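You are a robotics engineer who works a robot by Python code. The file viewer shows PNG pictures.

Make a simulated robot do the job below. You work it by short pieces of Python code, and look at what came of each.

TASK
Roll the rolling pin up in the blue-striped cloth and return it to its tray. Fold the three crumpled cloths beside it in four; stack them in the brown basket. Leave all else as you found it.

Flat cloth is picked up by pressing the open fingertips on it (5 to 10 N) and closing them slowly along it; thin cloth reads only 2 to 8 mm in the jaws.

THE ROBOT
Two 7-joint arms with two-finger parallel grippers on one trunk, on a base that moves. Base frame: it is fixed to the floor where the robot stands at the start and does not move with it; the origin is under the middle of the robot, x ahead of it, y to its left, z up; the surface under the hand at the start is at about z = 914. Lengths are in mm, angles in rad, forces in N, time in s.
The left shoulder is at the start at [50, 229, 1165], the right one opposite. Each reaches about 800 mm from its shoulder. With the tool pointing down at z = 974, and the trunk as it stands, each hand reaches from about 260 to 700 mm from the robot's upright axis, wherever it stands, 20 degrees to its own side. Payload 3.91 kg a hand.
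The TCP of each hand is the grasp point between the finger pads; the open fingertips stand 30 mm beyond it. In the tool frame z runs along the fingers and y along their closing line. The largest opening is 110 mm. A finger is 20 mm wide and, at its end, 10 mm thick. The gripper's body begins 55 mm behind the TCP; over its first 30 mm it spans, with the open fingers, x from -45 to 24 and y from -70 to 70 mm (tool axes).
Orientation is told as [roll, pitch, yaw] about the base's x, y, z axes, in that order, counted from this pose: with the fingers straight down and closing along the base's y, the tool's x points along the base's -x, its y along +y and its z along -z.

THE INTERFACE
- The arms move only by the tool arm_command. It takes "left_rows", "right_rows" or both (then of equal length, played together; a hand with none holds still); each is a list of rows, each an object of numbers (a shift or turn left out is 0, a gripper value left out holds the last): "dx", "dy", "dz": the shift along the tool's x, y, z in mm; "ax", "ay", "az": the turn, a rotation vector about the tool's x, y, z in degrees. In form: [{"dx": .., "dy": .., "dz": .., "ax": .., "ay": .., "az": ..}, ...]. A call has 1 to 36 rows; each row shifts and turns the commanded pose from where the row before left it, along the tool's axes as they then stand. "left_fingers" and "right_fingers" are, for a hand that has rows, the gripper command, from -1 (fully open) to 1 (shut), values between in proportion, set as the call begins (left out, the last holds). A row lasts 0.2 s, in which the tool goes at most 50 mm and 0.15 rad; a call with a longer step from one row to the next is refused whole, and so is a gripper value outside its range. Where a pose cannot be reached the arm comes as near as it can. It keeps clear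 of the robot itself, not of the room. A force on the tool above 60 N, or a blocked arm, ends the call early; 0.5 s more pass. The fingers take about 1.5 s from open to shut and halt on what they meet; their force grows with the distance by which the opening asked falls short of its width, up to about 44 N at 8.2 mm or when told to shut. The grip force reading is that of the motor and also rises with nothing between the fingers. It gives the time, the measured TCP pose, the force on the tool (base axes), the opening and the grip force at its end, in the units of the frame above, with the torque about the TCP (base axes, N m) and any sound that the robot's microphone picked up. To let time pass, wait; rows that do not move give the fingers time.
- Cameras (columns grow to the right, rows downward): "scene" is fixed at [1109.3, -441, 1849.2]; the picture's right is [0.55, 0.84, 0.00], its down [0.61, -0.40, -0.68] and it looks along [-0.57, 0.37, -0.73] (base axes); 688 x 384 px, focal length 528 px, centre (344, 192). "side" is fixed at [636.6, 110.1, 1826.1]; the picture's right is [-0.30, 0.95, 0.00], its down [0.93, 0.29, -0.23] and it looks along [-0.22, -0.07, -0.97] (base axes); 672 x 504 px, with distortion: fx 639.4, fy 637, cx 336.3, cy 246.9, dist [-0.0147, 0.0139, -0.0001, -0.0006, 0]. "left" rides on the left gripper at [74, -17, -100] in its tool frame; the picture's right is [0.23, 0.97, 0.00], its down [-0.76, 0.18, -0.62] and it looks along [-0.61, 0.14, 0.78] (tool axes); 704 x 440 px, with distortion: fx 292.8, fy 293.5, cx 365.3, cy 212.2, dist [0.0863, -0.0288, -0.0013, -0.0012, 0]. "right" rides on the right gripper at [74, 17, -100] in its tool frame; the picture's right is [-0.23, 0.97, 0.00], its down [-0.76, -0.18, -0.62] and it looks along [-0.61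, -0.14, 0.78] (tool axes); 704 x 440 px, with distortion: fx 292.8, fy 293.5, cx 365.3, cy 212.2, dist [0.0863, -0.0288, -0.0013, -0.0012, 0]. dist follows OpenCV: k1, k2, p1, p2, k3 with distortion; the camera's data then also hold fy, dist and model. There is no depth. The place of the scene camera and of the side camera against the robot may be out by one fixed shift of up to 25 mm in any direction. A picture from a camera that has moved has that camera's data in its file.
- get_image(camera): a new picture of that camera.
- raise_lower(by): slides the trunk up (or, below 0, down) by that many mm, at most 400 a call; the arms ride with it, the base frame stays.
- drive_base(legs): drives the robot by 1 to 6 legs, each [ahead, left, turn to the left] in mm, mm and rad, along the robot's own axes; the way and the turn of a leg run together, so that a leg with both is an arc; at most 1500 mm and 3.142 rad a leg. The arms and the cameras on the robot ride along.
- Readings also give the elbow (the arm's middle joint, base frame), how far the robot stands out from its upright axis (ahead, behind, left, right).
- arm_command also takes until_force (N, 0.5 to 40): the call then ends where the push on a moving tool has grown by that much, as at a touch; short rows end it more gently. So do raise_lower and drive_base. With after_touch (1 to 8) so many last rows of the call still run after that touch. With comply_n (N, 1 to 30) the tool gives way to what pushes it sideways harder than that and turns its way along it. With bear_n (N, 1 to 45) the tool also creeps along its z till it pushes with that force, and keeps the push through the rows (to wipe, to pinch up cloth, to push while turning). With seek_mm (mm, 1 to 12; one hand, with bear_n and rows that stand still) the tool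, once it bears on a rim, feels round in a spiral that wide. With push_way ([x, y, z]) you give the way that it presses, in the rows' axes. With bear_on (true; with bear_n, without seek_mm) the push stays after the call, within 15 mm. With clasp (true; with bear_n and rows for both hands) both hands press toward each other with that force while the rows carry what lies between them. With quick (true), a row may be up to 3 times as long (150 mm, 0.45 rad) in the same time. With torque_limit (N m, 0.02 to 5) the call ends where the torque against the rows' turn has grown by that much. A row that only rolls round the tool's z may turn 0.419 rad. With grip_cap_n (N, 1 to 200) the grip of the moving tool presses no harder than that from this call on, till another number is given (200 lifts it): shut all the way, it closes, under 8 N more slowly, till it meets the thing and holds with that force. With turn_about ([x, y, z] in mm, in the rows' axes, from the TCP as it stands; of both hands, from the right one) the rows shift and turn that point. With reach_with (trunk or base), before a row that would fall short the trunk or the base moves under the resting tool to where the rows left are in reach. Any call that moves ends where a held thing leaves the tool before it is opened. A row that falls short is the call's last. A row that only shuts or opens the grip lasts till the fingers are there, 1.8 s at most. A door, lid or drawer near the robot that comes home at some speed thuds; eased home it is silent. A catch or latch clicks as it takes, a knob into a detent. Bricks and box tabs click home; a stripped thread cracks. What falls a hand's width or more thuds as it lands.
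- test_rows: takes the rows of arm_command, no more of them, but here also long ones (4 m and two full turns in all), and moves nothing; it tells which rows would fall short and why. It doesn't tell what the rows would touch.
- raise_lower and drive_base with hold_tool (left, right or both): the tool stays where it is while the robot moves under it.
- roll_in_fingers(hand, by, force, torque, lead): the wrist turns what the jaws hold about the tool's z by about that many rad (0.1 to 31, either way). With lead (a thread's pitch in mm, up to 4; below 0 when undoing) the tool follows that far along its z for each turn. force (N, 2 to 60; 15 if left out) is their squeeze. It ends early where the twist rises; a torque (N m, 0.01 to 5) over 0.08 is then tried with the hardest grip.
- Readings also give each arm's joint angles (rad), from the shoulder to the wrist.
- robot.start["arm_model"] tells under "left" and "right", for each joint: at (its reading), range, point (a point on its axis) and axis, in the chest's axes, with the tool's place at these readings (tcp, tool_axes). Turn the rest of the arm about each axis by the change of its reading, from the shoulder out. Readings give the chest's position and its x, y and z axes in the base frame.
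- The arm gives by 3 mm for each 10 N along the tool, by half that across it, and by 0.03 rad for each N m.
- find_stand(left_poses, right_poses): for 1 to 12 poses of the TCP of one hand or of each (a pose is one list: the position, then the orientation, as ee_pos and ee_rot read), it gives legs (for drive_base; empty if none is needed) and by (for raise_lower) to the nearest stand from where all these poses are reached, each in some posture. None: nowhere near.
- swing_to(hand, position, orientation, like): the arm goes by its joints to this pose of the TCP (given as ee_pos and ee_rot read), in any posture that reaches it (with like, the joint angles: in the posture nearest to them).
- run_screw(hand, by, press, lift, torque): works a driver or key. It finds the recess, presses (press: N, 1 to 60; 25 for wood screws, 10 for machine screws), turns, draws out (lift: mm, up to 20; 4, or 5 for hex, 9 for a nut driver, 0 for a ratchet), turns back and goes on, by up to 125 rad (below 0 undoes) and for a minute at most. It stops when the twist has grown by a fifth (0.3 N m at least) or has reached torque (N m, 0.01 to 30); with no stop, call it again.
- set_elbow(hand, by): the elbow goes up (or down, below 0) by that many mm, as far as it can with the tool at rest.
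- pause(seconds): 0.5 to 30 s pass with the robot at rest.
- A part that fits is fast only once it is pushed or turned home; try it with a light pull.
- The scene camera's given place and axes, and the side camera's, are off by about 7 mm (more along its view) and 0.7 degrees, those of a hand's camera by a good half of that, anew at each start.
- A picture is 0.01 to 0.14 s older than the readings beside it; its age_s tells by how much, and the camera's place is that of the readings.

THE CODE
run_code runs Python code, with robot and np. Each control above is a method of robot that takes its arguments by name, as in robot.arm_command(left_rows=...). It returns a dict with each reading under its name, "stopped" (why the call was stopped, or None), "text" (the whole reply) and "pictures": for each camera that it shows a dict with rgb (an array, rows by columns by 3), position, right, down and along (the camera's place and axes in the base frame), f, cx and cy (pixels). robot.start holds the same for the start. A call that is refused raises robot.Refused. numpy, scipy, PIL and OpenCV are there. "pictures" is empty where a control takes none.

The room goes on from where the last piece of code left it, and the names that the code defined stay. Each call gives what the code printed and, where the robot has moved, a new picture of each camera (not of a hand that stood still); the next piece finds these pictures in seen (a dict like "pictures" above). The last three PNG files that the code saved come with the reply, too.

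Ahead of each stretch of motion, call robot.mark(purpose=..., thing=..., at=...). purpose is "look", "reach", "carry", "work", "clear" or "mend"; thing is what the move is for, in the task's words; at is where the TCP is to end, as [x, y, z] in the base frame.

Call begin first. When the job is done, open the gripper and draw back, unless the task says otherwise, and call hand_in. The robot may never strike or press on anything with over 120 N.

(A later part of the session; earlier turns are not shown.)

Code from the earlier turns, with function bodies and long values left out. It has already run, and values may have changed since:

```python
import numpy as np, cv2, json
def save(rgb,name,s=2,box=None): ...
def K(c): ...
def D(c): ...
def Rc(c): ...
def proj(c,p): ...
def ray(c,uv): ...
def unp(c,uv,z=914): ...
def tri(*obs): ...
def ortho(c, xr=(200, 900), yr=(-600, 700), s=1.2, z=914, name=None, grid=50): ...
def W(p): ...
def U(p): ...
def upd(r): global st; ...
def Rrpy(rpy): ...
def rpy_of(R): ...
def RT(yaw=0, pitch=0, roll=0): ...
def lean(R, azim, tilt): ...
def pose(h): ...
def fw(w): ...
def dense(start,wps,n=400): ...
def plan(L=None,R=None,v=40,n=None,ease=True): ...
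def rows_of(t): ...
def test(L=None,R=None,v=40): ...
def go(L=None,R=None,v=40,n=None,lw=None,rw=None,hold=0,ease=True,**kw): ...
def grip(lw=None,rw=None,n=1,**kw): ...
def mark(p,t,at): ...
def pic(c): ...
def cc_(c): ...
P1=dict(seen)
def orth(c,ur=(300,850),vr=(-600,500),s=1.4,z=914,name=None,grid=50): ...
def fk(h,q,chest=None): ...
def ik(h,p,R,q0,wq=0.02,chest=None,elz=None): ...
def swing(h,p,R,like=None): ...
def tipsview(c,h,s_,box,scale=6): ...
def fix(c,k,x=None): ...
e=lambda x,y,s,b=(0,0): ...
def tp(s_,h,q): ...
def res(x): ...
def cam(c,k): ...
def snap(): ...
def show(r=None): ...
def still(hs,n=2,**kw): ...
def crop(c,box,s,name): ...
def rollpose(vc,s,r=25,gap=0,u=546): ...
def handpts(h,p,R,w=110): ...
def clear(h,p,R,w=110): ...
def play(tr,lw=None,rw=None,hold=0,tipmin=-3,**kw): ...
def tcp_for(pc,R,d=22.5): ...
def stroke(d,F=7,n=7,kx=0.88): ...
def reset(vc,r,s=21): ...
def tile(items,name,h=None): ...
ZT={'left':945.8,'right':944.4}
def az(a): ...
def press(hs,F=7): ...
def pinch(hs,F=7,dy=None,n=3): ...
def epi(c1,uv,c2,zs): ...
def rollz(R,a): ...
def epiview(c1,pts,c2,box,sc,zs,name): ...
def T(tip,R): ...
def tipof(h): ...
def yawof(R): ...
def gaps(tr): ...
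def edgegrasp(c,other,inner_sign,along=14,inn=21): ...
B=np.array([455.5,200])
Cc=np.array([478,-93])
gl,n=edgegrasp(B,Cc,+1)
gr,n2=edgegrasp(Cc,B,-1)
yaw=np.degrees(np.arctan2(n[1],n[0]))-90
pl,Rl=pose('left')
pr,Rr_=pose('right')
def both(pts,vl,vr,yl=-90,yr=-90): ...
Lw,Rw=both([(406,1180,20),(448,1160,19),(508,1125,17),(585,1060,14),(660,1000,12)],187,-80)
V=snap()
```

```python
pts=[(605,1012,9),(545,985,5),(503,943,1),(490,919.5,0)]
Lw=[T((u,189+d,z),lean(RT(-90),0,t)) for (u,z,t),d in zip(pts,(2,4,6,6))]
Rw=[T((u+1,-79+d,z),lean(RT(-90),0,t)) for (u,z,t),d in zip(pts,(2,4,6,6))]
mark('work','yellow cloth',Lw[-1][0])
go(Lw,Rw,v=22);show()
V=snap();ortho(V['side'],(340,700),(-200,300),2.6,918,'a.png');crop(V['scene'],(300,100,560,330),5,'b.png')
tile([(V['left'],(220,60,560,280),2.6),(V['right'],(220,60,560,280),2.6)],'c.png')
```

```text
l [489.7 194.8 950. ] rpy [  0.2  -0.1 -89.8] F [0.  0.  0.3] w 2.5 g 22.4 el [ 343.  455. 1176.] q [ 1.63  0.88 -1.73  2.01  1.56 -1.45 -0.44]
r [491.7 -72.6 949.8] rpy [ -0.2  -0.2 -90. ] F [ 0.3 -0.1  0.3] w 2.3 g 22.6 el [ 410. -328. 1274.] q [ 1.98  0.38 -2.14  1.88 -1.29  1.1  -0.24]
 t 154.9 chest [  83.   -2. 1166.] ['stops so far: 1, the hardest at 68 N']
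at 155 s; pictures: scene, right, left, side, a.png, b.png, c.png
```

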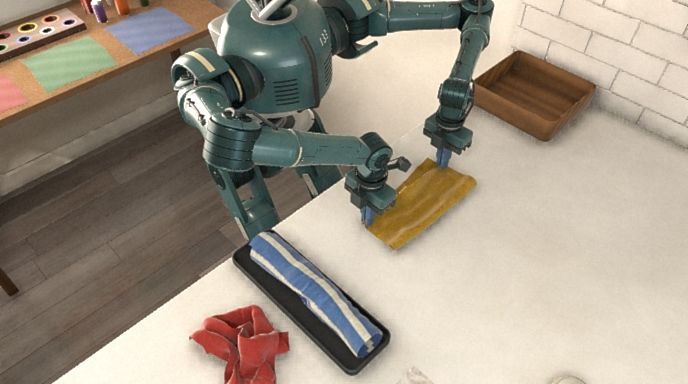

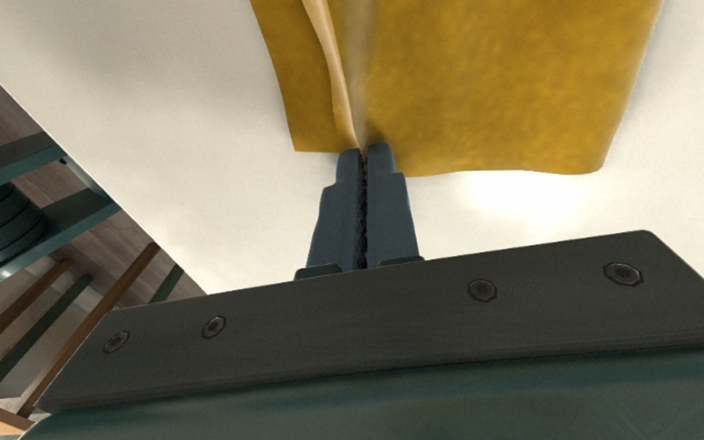

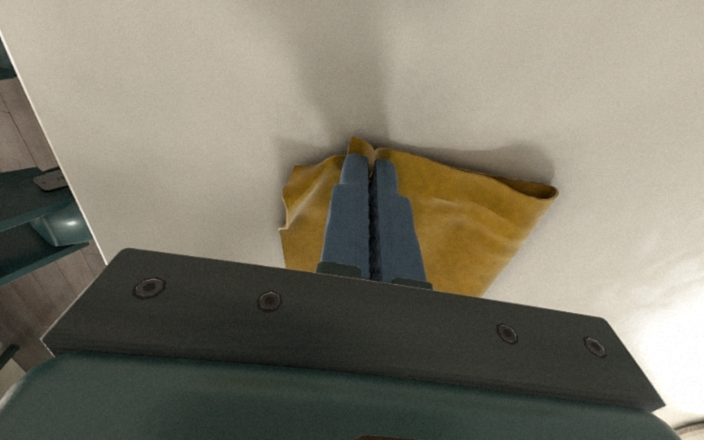

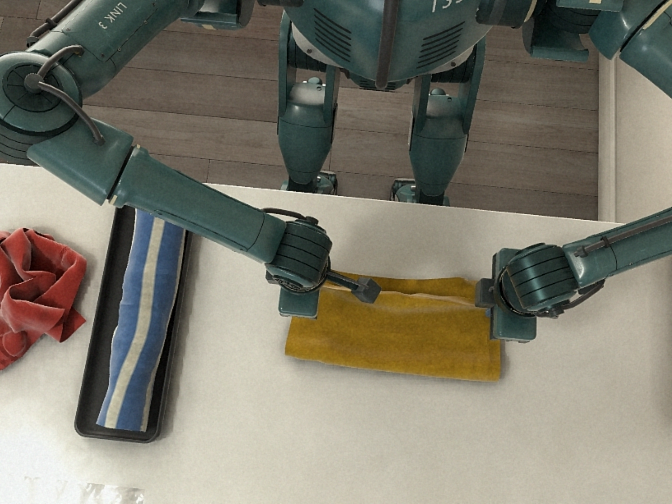

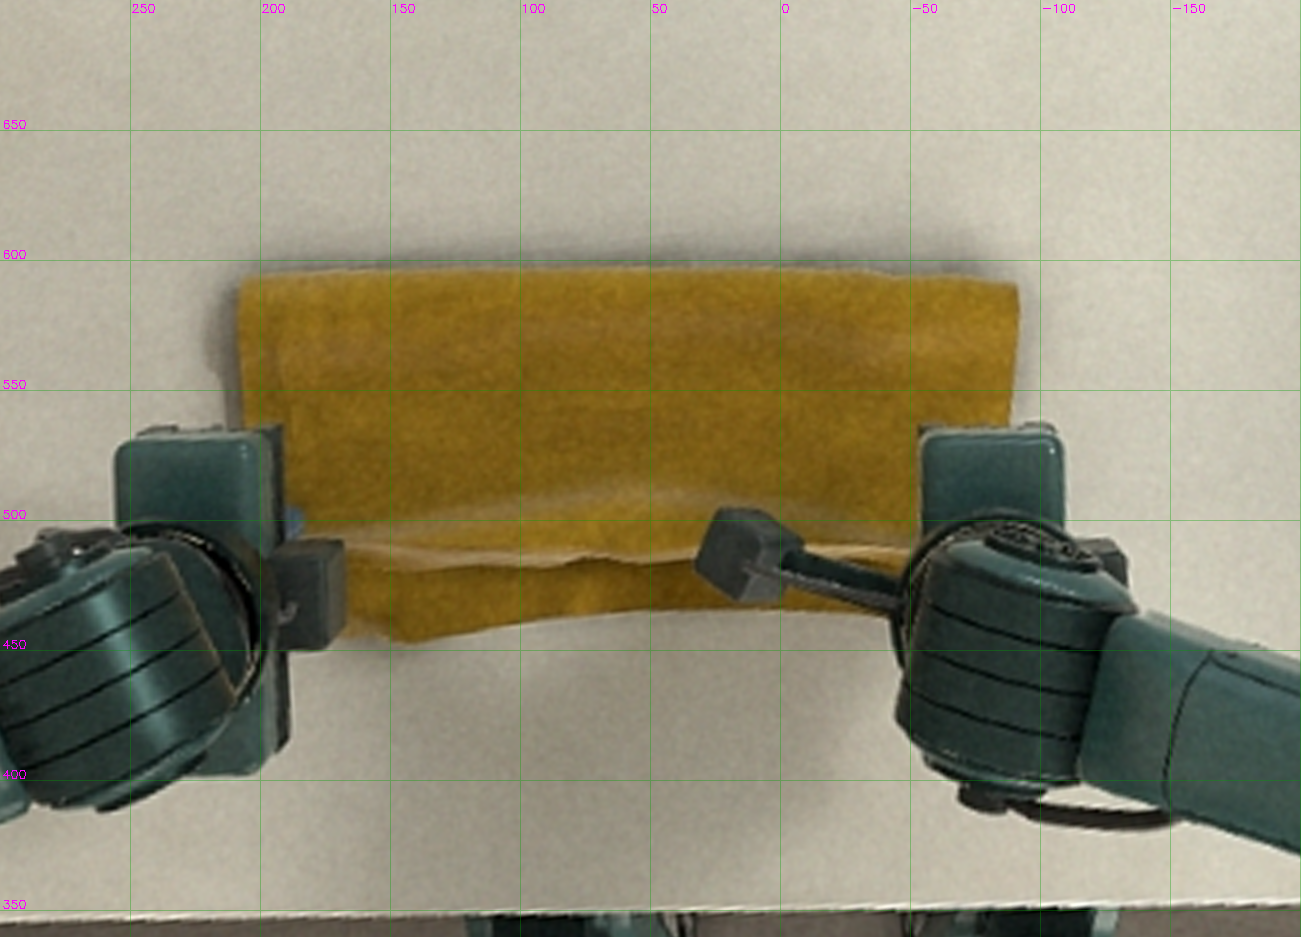

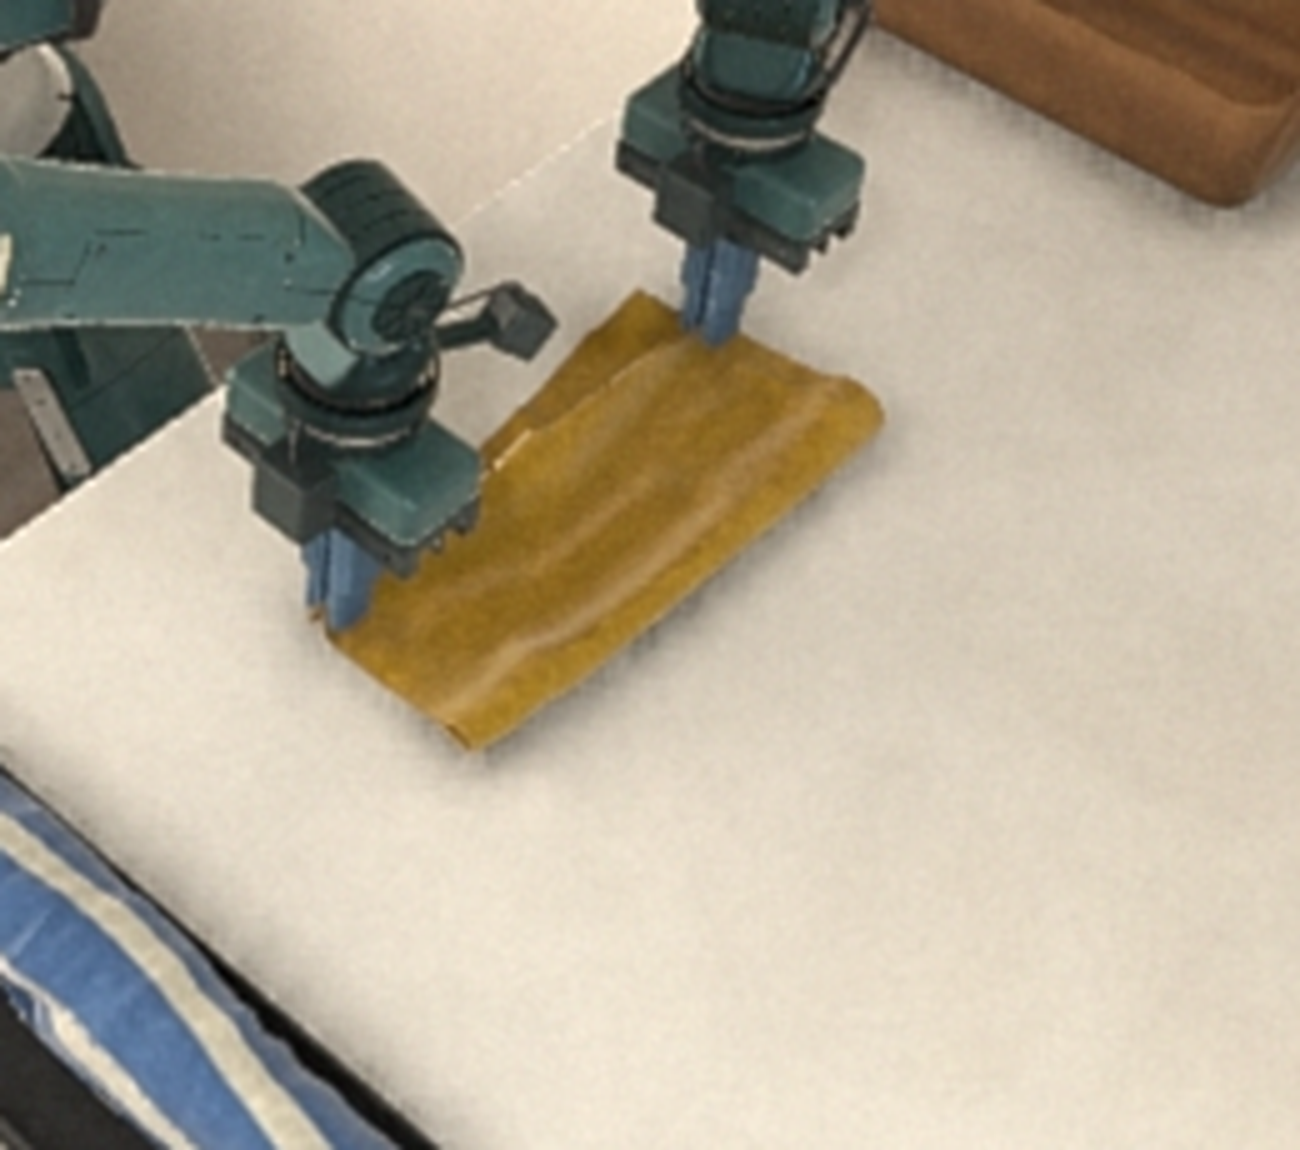

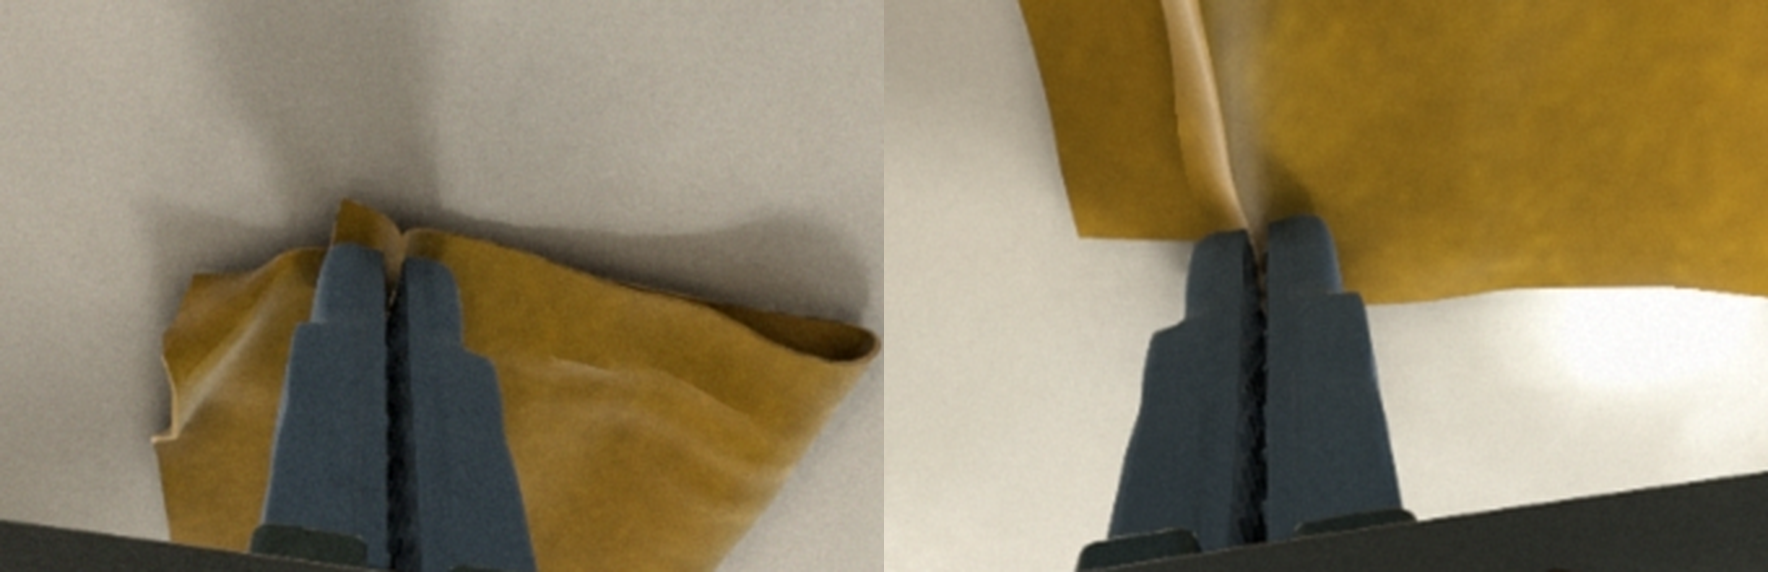

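```python
mark('clear','yellow cloth',(475,195,1010))
go(L=[((485,195,948),RT(-90))],R=[((486,-72,947.5),RT(-90))],n=2)
go(L=[((474,195,948),RT(-90))],R=[((475,-72,947.5),RT(-90))],n=4,lw=36,rw=36);show()
go(L=[((474,196,975),RT(-90)),((500,215,1015),RT(-55))],R=[((474,-73,975),RT(-90)),((470,-170,1060),RT(-70))],v=40);show()
V=snap();ortho(V['side'],(340,700),(-200,300),2.6,918,'a.png');crop(V['scene'],(300,100,560,330),5,'b.png')
```

```text
l [474.4 195.3 947.7] rpy [ -0.1   0.3 -89.9] F [0.1 0.1 0.3] w 36.4 g 0.1 el [ 338.  459. 1179.] q [ 1.65  0.9  -1.76  2.07  1.55 -1.44 -0.41]
r [474.6 -71.7 947.6] rpy [  0.1   0.  -89.8] F [ 0.1 -0.  -0.1] w 36.4 g 0.0 el [ 407. -330. 1276.] q [ 1.99  0.39 -2.14  1.95 -1.32  1.07 -0.18]
 t 156.9 chest [  83.   -2. 1166.] ['stops so far: 1, the hardest at 68 N']
l [ 499.5  214.9 1014.9] rpy [ -0.1  -0.2 -55.2] F [-0.  -0.2  0.2] w 36.5 g 0.0 el [ 329.  464. 1206.] q [ 1.78  0.92 -1.7   1.97  1.7  -1.56  0.07]
r [ 470.5 -170.2 1059.7] rpy [ -0.   -0.1 -70.3] F [-0.1  0.2 -0.1] w 36.4 g 0.0 el [ 331. -432. 1297.] q [ 2.2   0.77 -2.03  2.05 -1.18  1.39 -0.77]
 t 159.0 chest [  83.   -2. 1166.] ['stops so far: 1, the hardest at 68 N']
at 159 s; pictures: scene, right, left, side, a.png, b.png
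```

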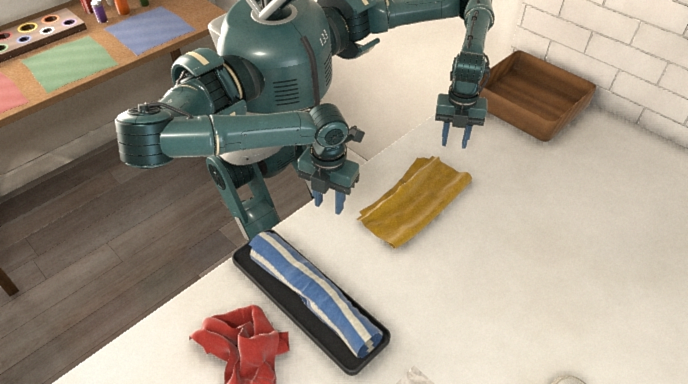

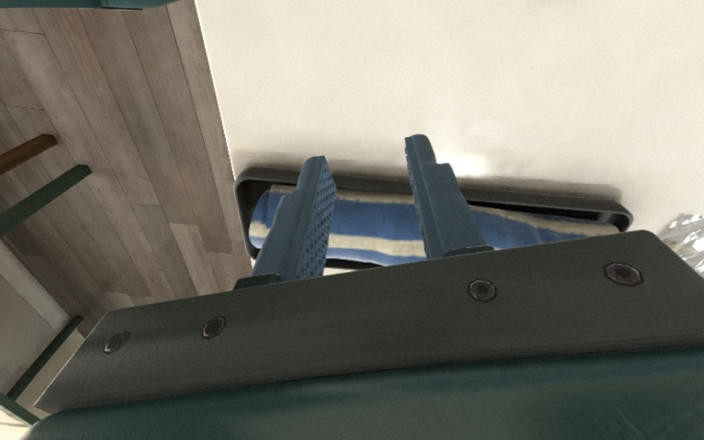

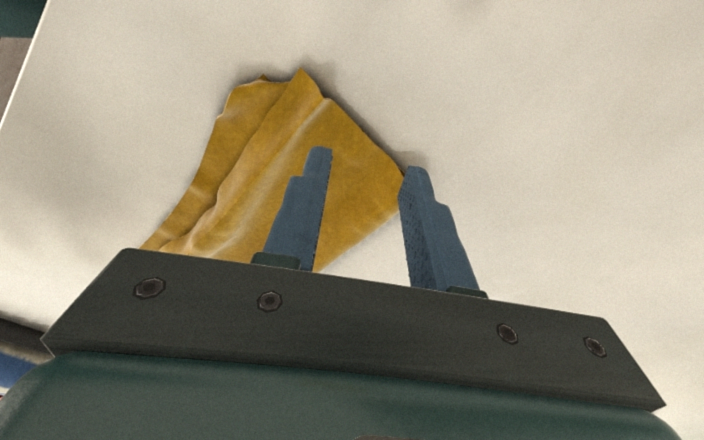

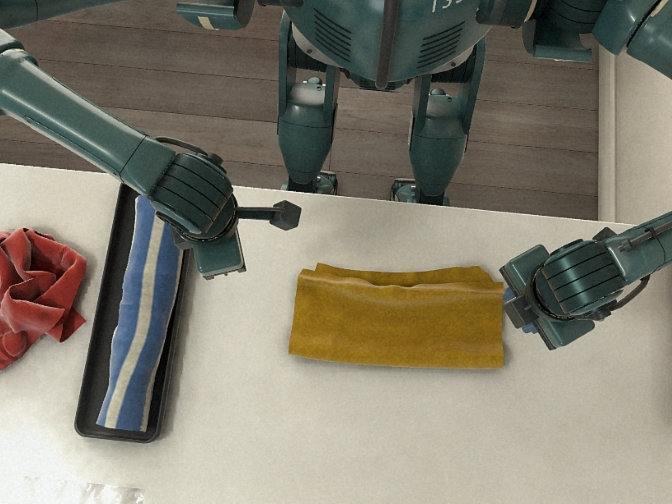

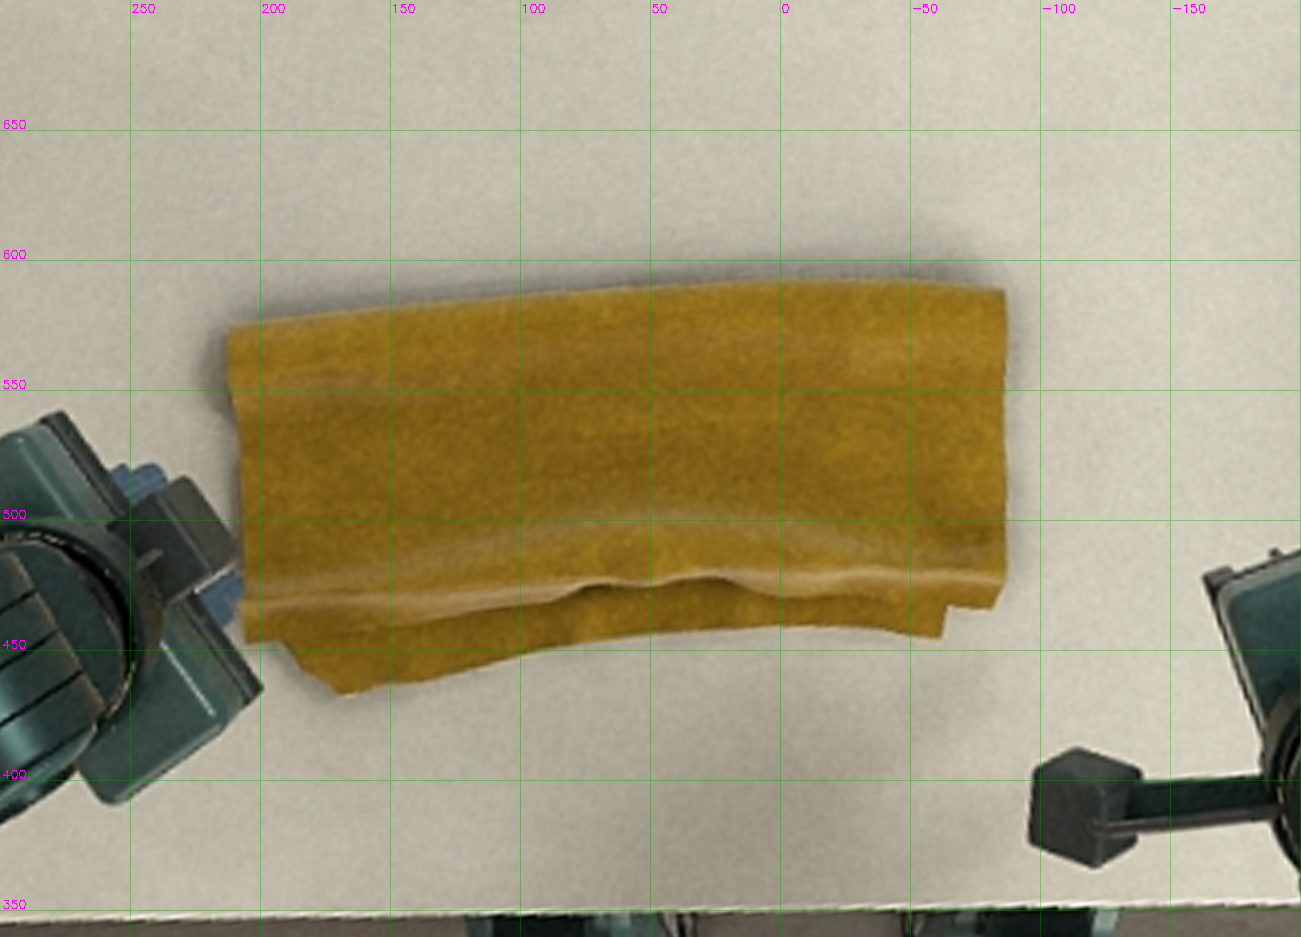

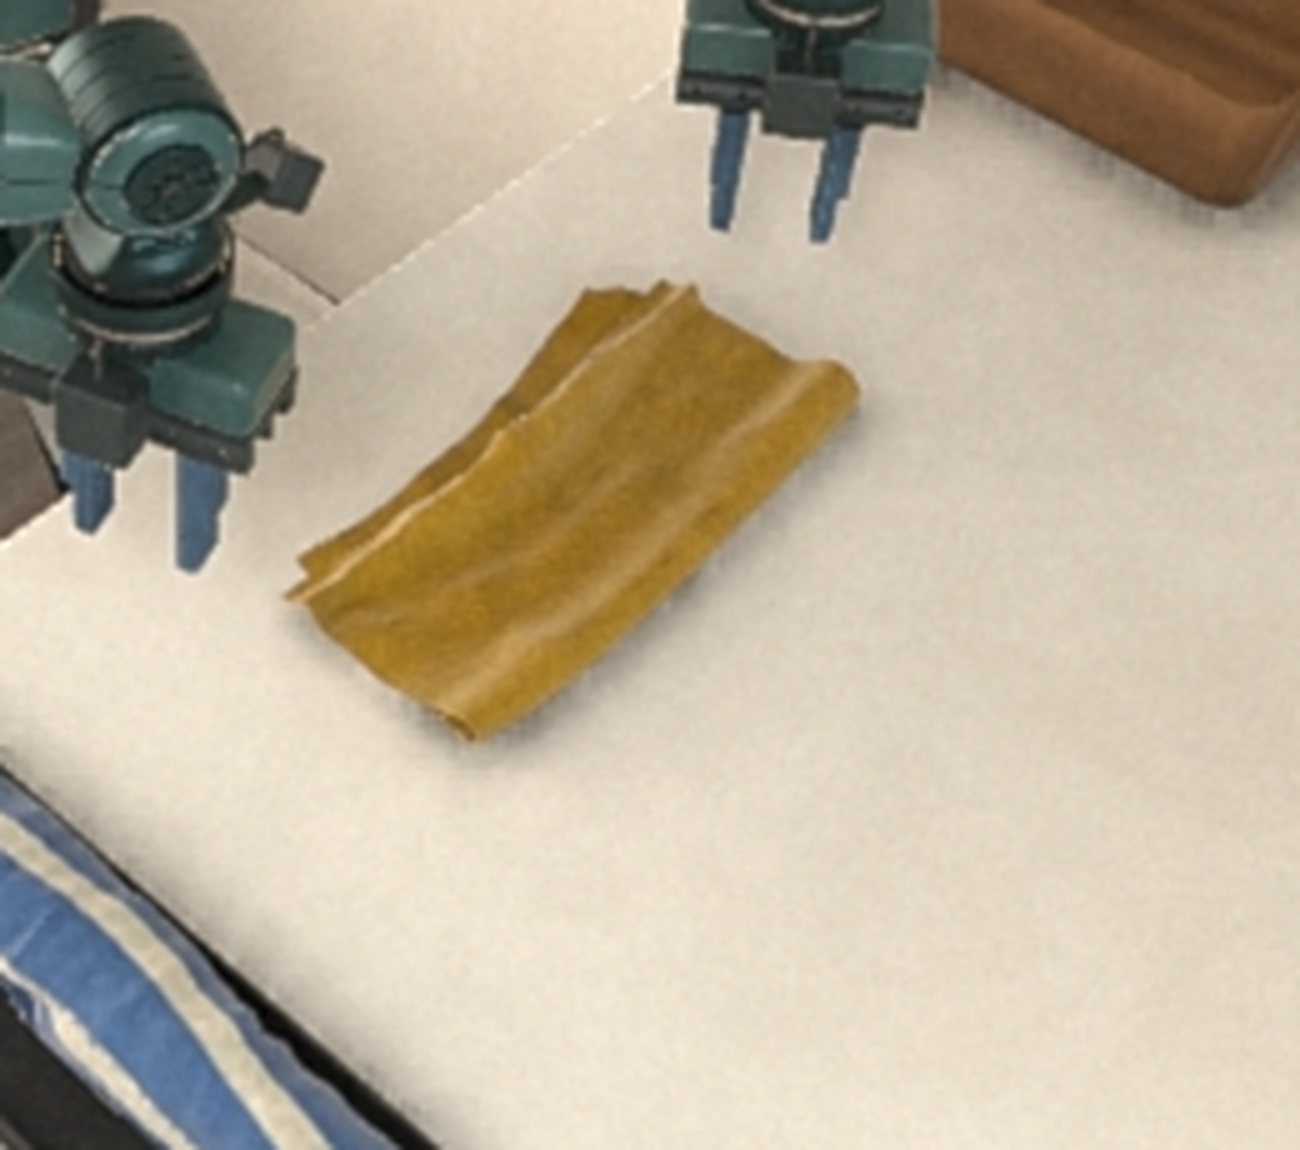

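```python
sc=V['scene']
ortho(sc,(300,700),(420,760),3,976.5,'a.png');ortho(sc,(300,700),(420,760),3,918,'b.png');
ortho(cam(P1['left'],'left'),(440,700),(420,760),3,976.5,'c.png');
```

```text
at 159 s; pictures: a.png, b.png, c.png
```

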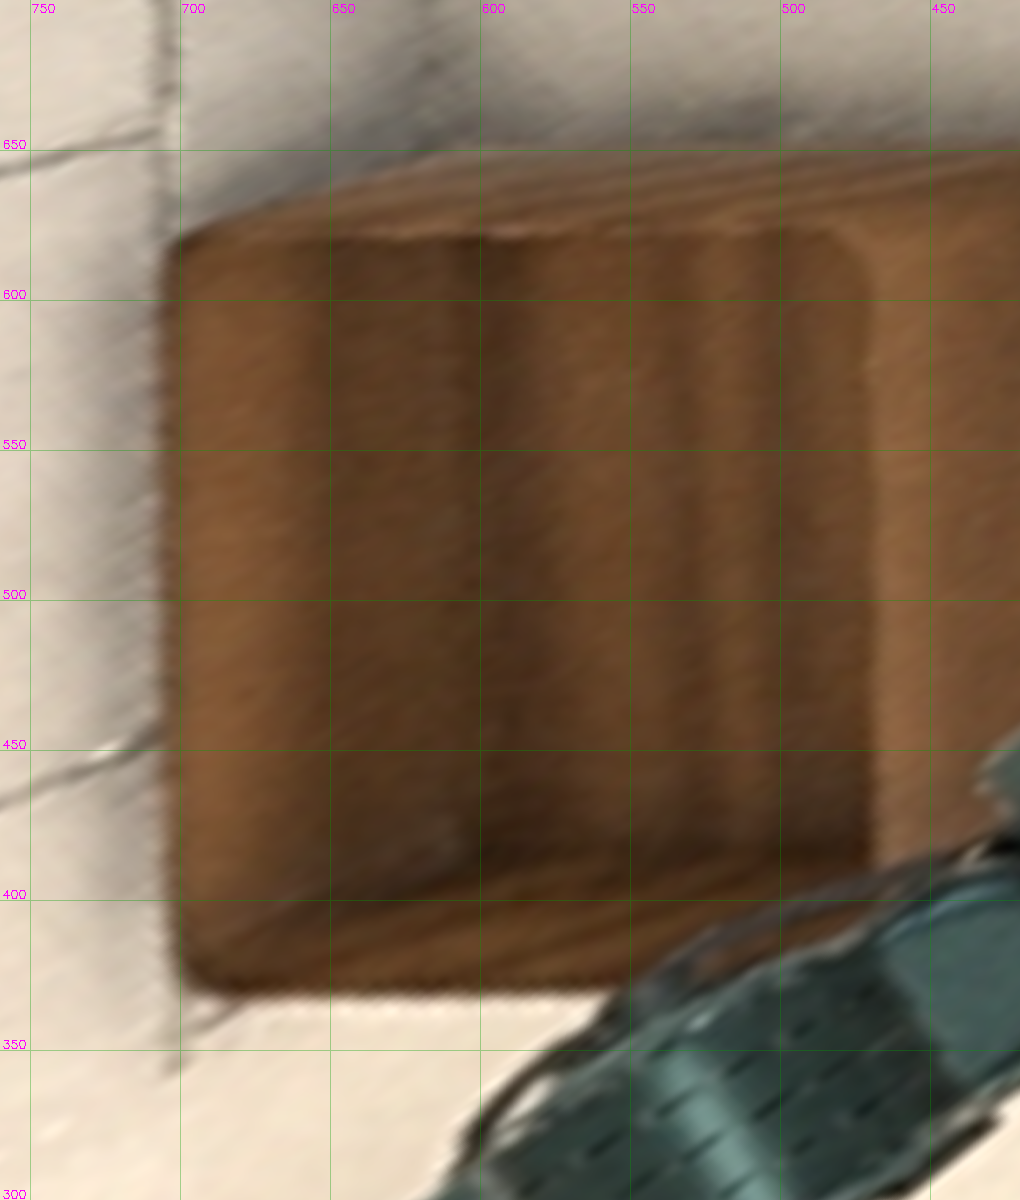

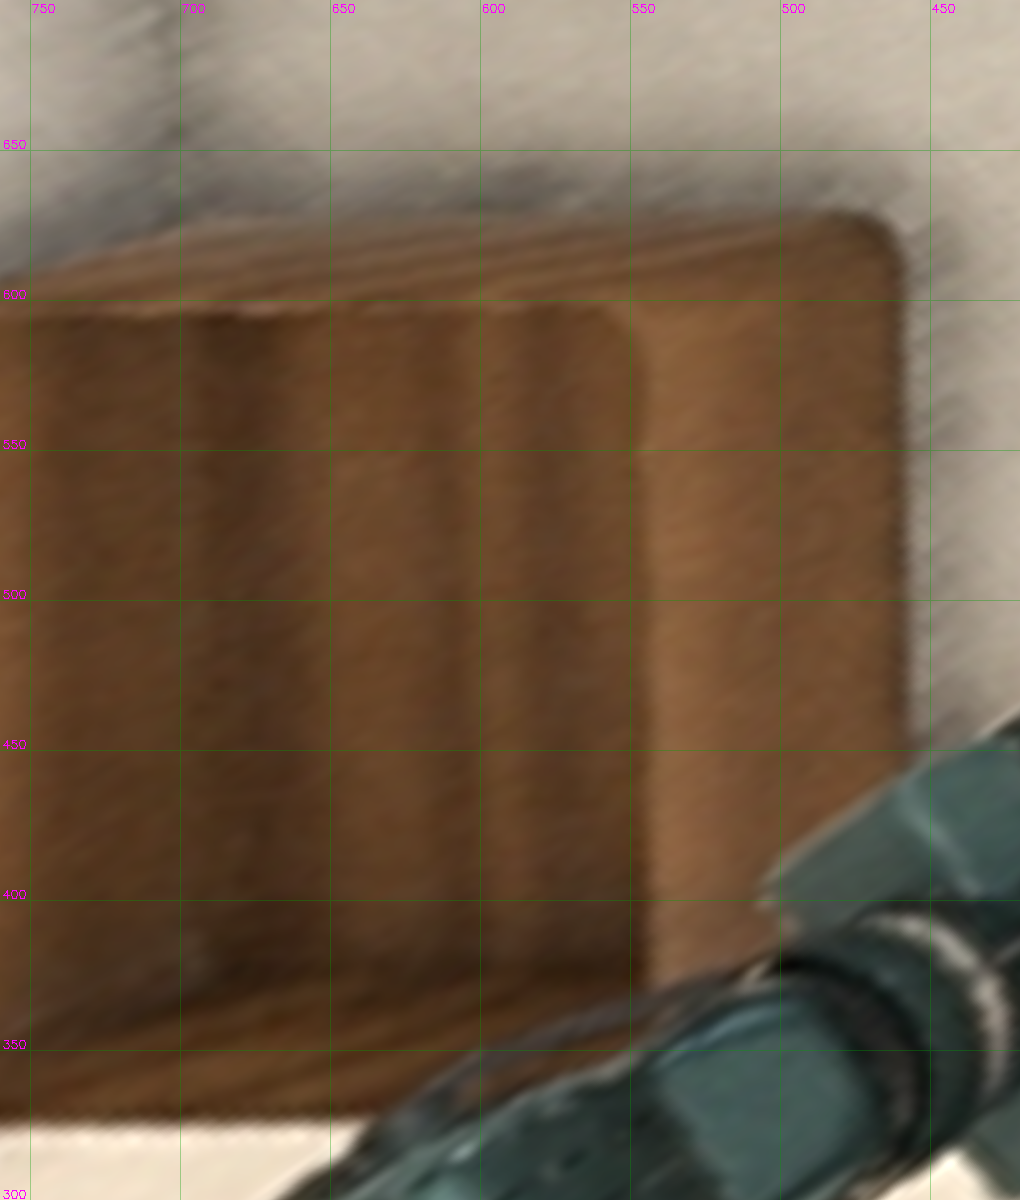

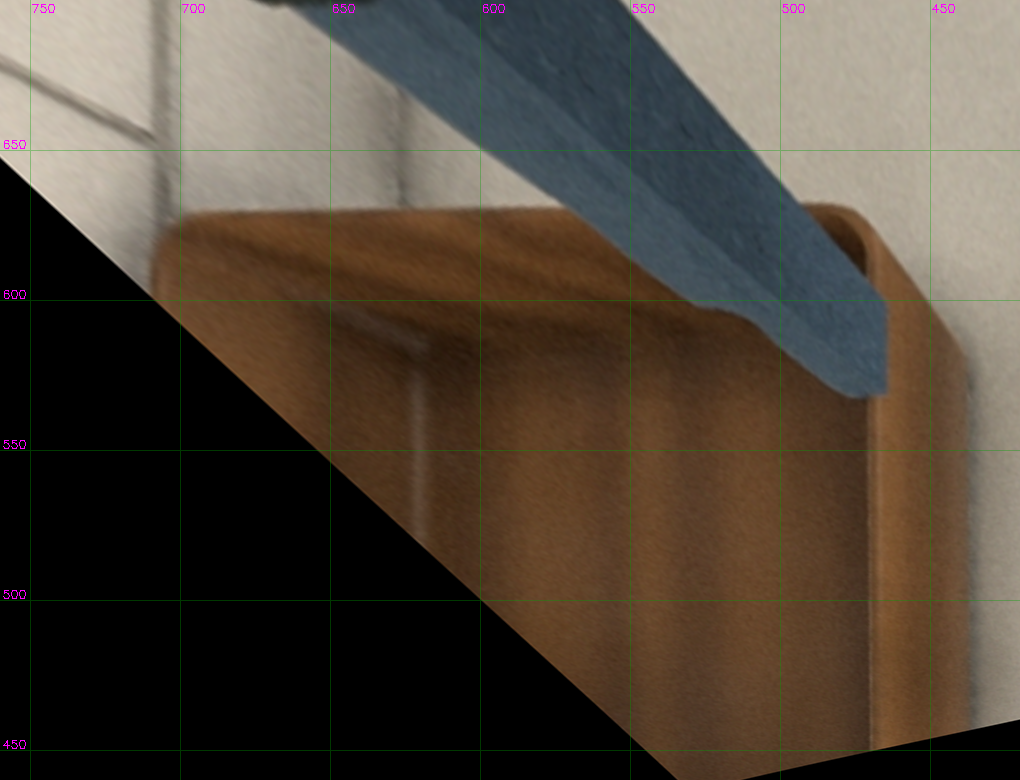

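```python
g=np.array([511,182,ZT['left']+4.5])
mark('reach','yellow cloth',g)
go(L=[(g+[-2,6,36],RT(-8)),(g,RT(4))],lw=38,v=40)
mark('work','yellow cloth',g)
pinch(('left',),F=8)
V0=snap()
mark('carry','yellow cloth',(500,170,1075))
go(L=[T((511,178,960),RT(4)),T((505,165,1045),RT(4))],v=24);show()
V=snap();crop(V['scene'],(330,50,560,280),5,'a.png');tile([(V0['left'],(120,0,560,280),2),(V['left'],(120,0,560,280),2)],'b.png')
```

```text
l [511.  181.7 945.7] rpy [ 0.3 -0.5  4. ] F [-1.   0.5  7. ] w 36.5 g 0.2 el [ 360.  437. 1182.] q [ 1.66  0.8  -1.78  1.92  1.57 -1.42  1.18]
r [ 470.2 -170.1 1059.5] rpy [ -0.1  -0.1 -70.4] F [0.2 0.1 0. ] w 36.4 g 0.0 el [ 332. -432. 1298.] q [ 2.2   0.77 -2.03  2.05 -1.18  1.39 -0.77]
 t 162.9 chest [  82.   -2. 1167.] ['stops so far: 1, the hardest at 68 N']
l [512.  181.9 945.8] rpy [-0.1 -0.5  4.2] F [-1.   0.9  8.5] w 2.3 g 22.8 el [ 360.  438. 1181.] q [ 1.65  0.8  -1.77  1.92  1.57 -1.41  1.18]
r [ 470.1 -170.1 1059.7] rpy [  0.   -0.1 -70.4] F [-0.3  0.1 -0.1] w 36.4 g 0.1 el [ 332. -432. 1298.] q [ 2.2   0.77 -2.03  2.05 -1.18  1.39 -0.77]
 t 165.7 chest [  82.   -2. 1167.] ['stops so far: 1, the hardest at 68 N']
l [ 504.7  164.8 1070.8] rpy [0.2 0.  3.7] F [ 0.   0.  -0.2] w 2.3 g 22.0 el [ 359.  427. 1234.] q [ 1.86  0.75 -1.62  1.89  1.81 -1.65  1.2 ]
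r [ 470.6 -170.1 1059.4] rpy [ -0.1  -0.1 -70.4] F [0.1 0.3 0. ] w 36.4 g 0.0 el [ 332. -431. 1298.] q [ 2.2   0.77 -2.03  2.05 -1.18  1.39 -0.77]
 t 167.7 chest [  83.   -2. 1167.] ['stops so far: 1, the hardest at 68 N']
at 168 s; pictures: scene, left, side, a.png, b.png
```

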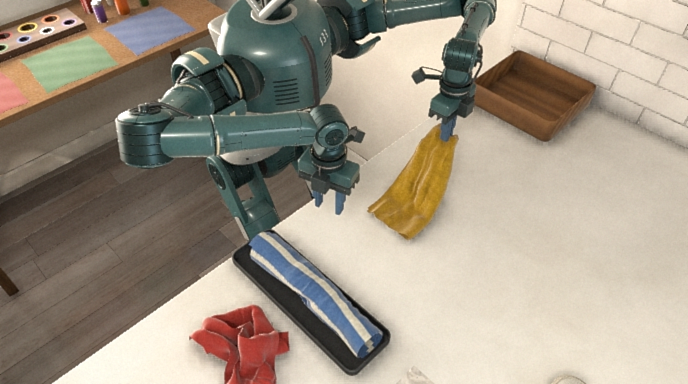

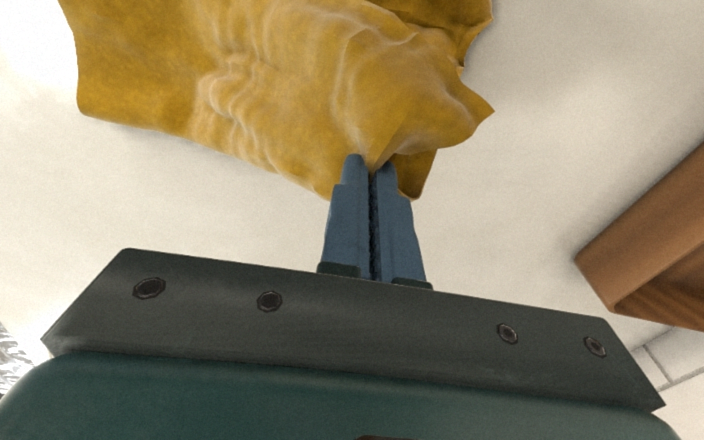

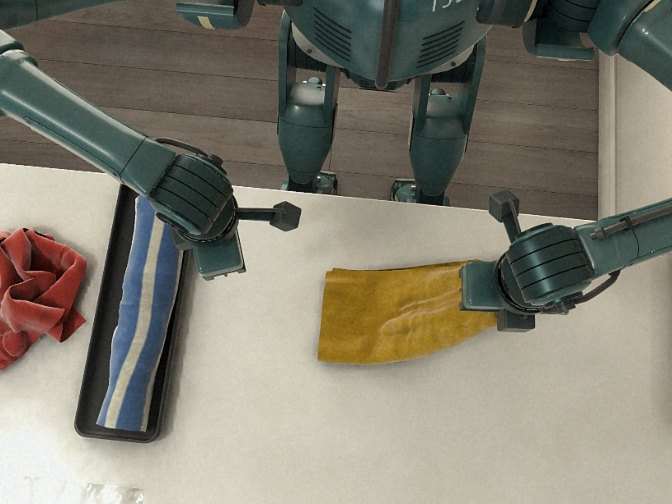

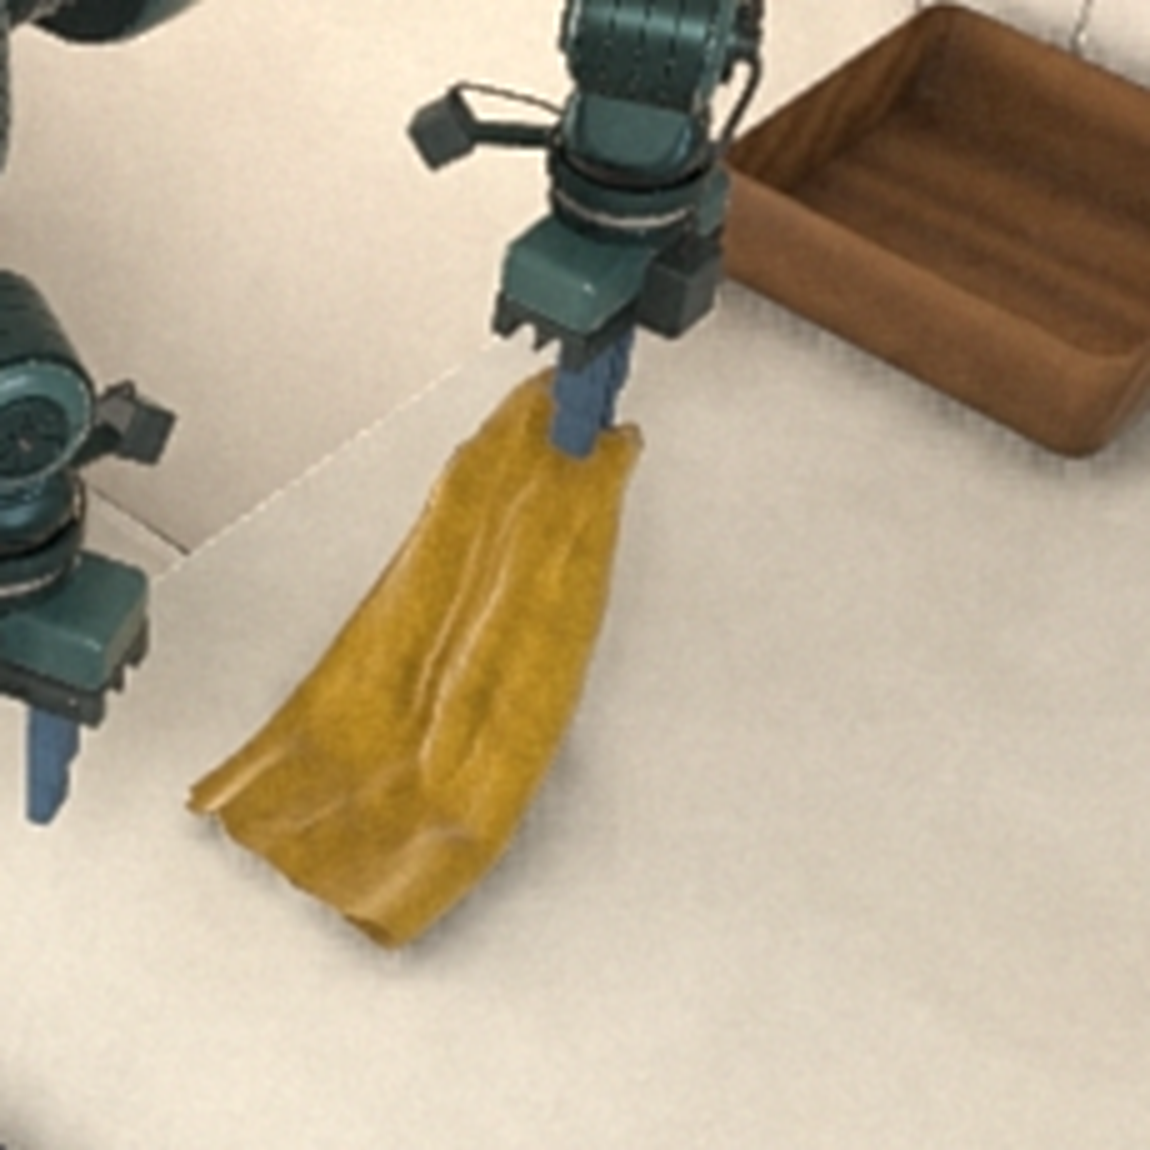

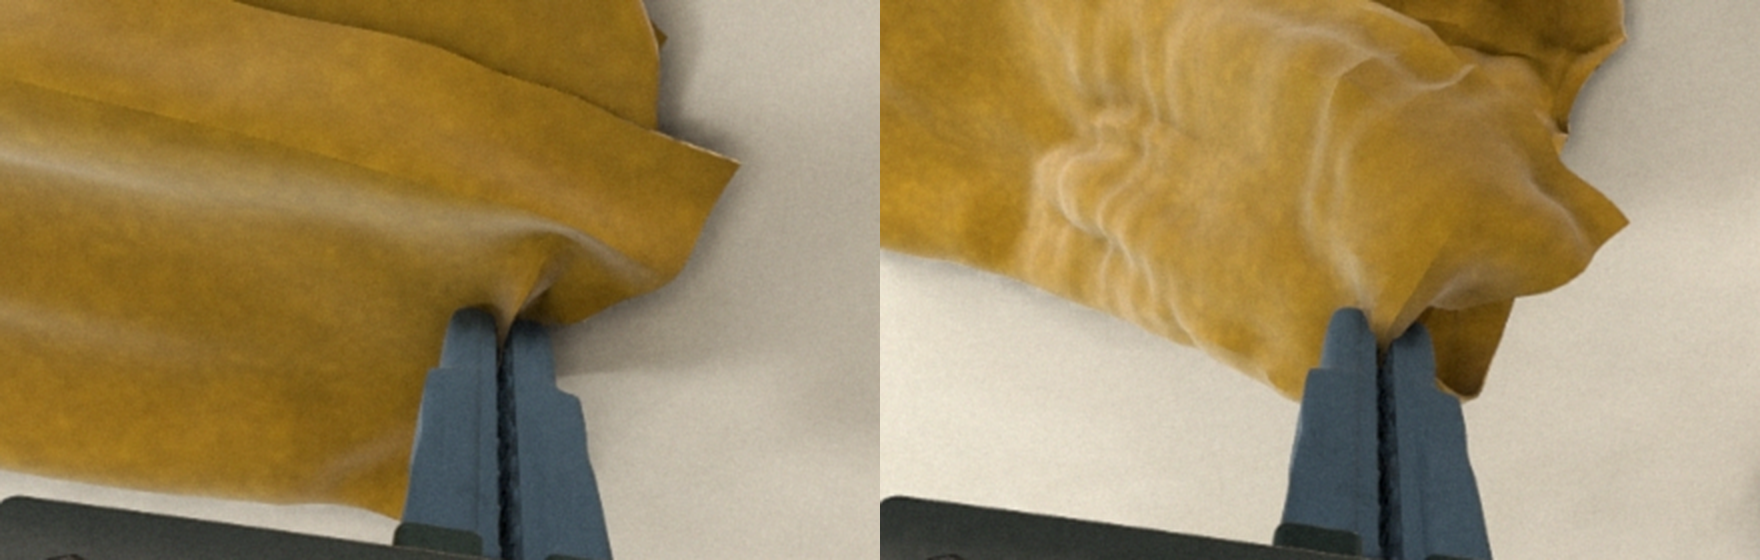

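```python
mark('mend','yellow cloth',(511,226,950))
go(L=[T((507,192,1005),RT(4)),T((510,218,950),RT(4)),T((511,226,921),RT(4))],v=20);show()
V=snap();ortho(V['side'],(380,660),(-120,330),2.8,918,'a.png');crop(V['scene'],(330,90,560,280),5,'b.png');crop(V['left'],(60,0,560,280),3,'c.png')
```

```text
l [510.8 225.8 950.8] rpy [-0.1  0.3  4.4] F [-0.1 -0.2  0.4] w 2.3 g 22.5 el [ 332.  464. 1180.] q [ 1.66  0.92 -1.76  1.92  1.58 -1.44  1.06]
r [ 470.6 -170.1 1059.4] rpy [ -0.1  -0.1 -70.4] F [ 0.1  0.2 -0.2] w 36.4 g 0.1 el [ 332. -432. 1297.] q [ 2.2   0.77 -2.03  2.05 -1.17  1.39 -0.77]
 t 169.9 chest [  83.   -2. 1166.] ['stops so far: 1, the hardest at 68 N']
at 170 s; pictures: scene, left, side, a.png, b.png, c.png
```

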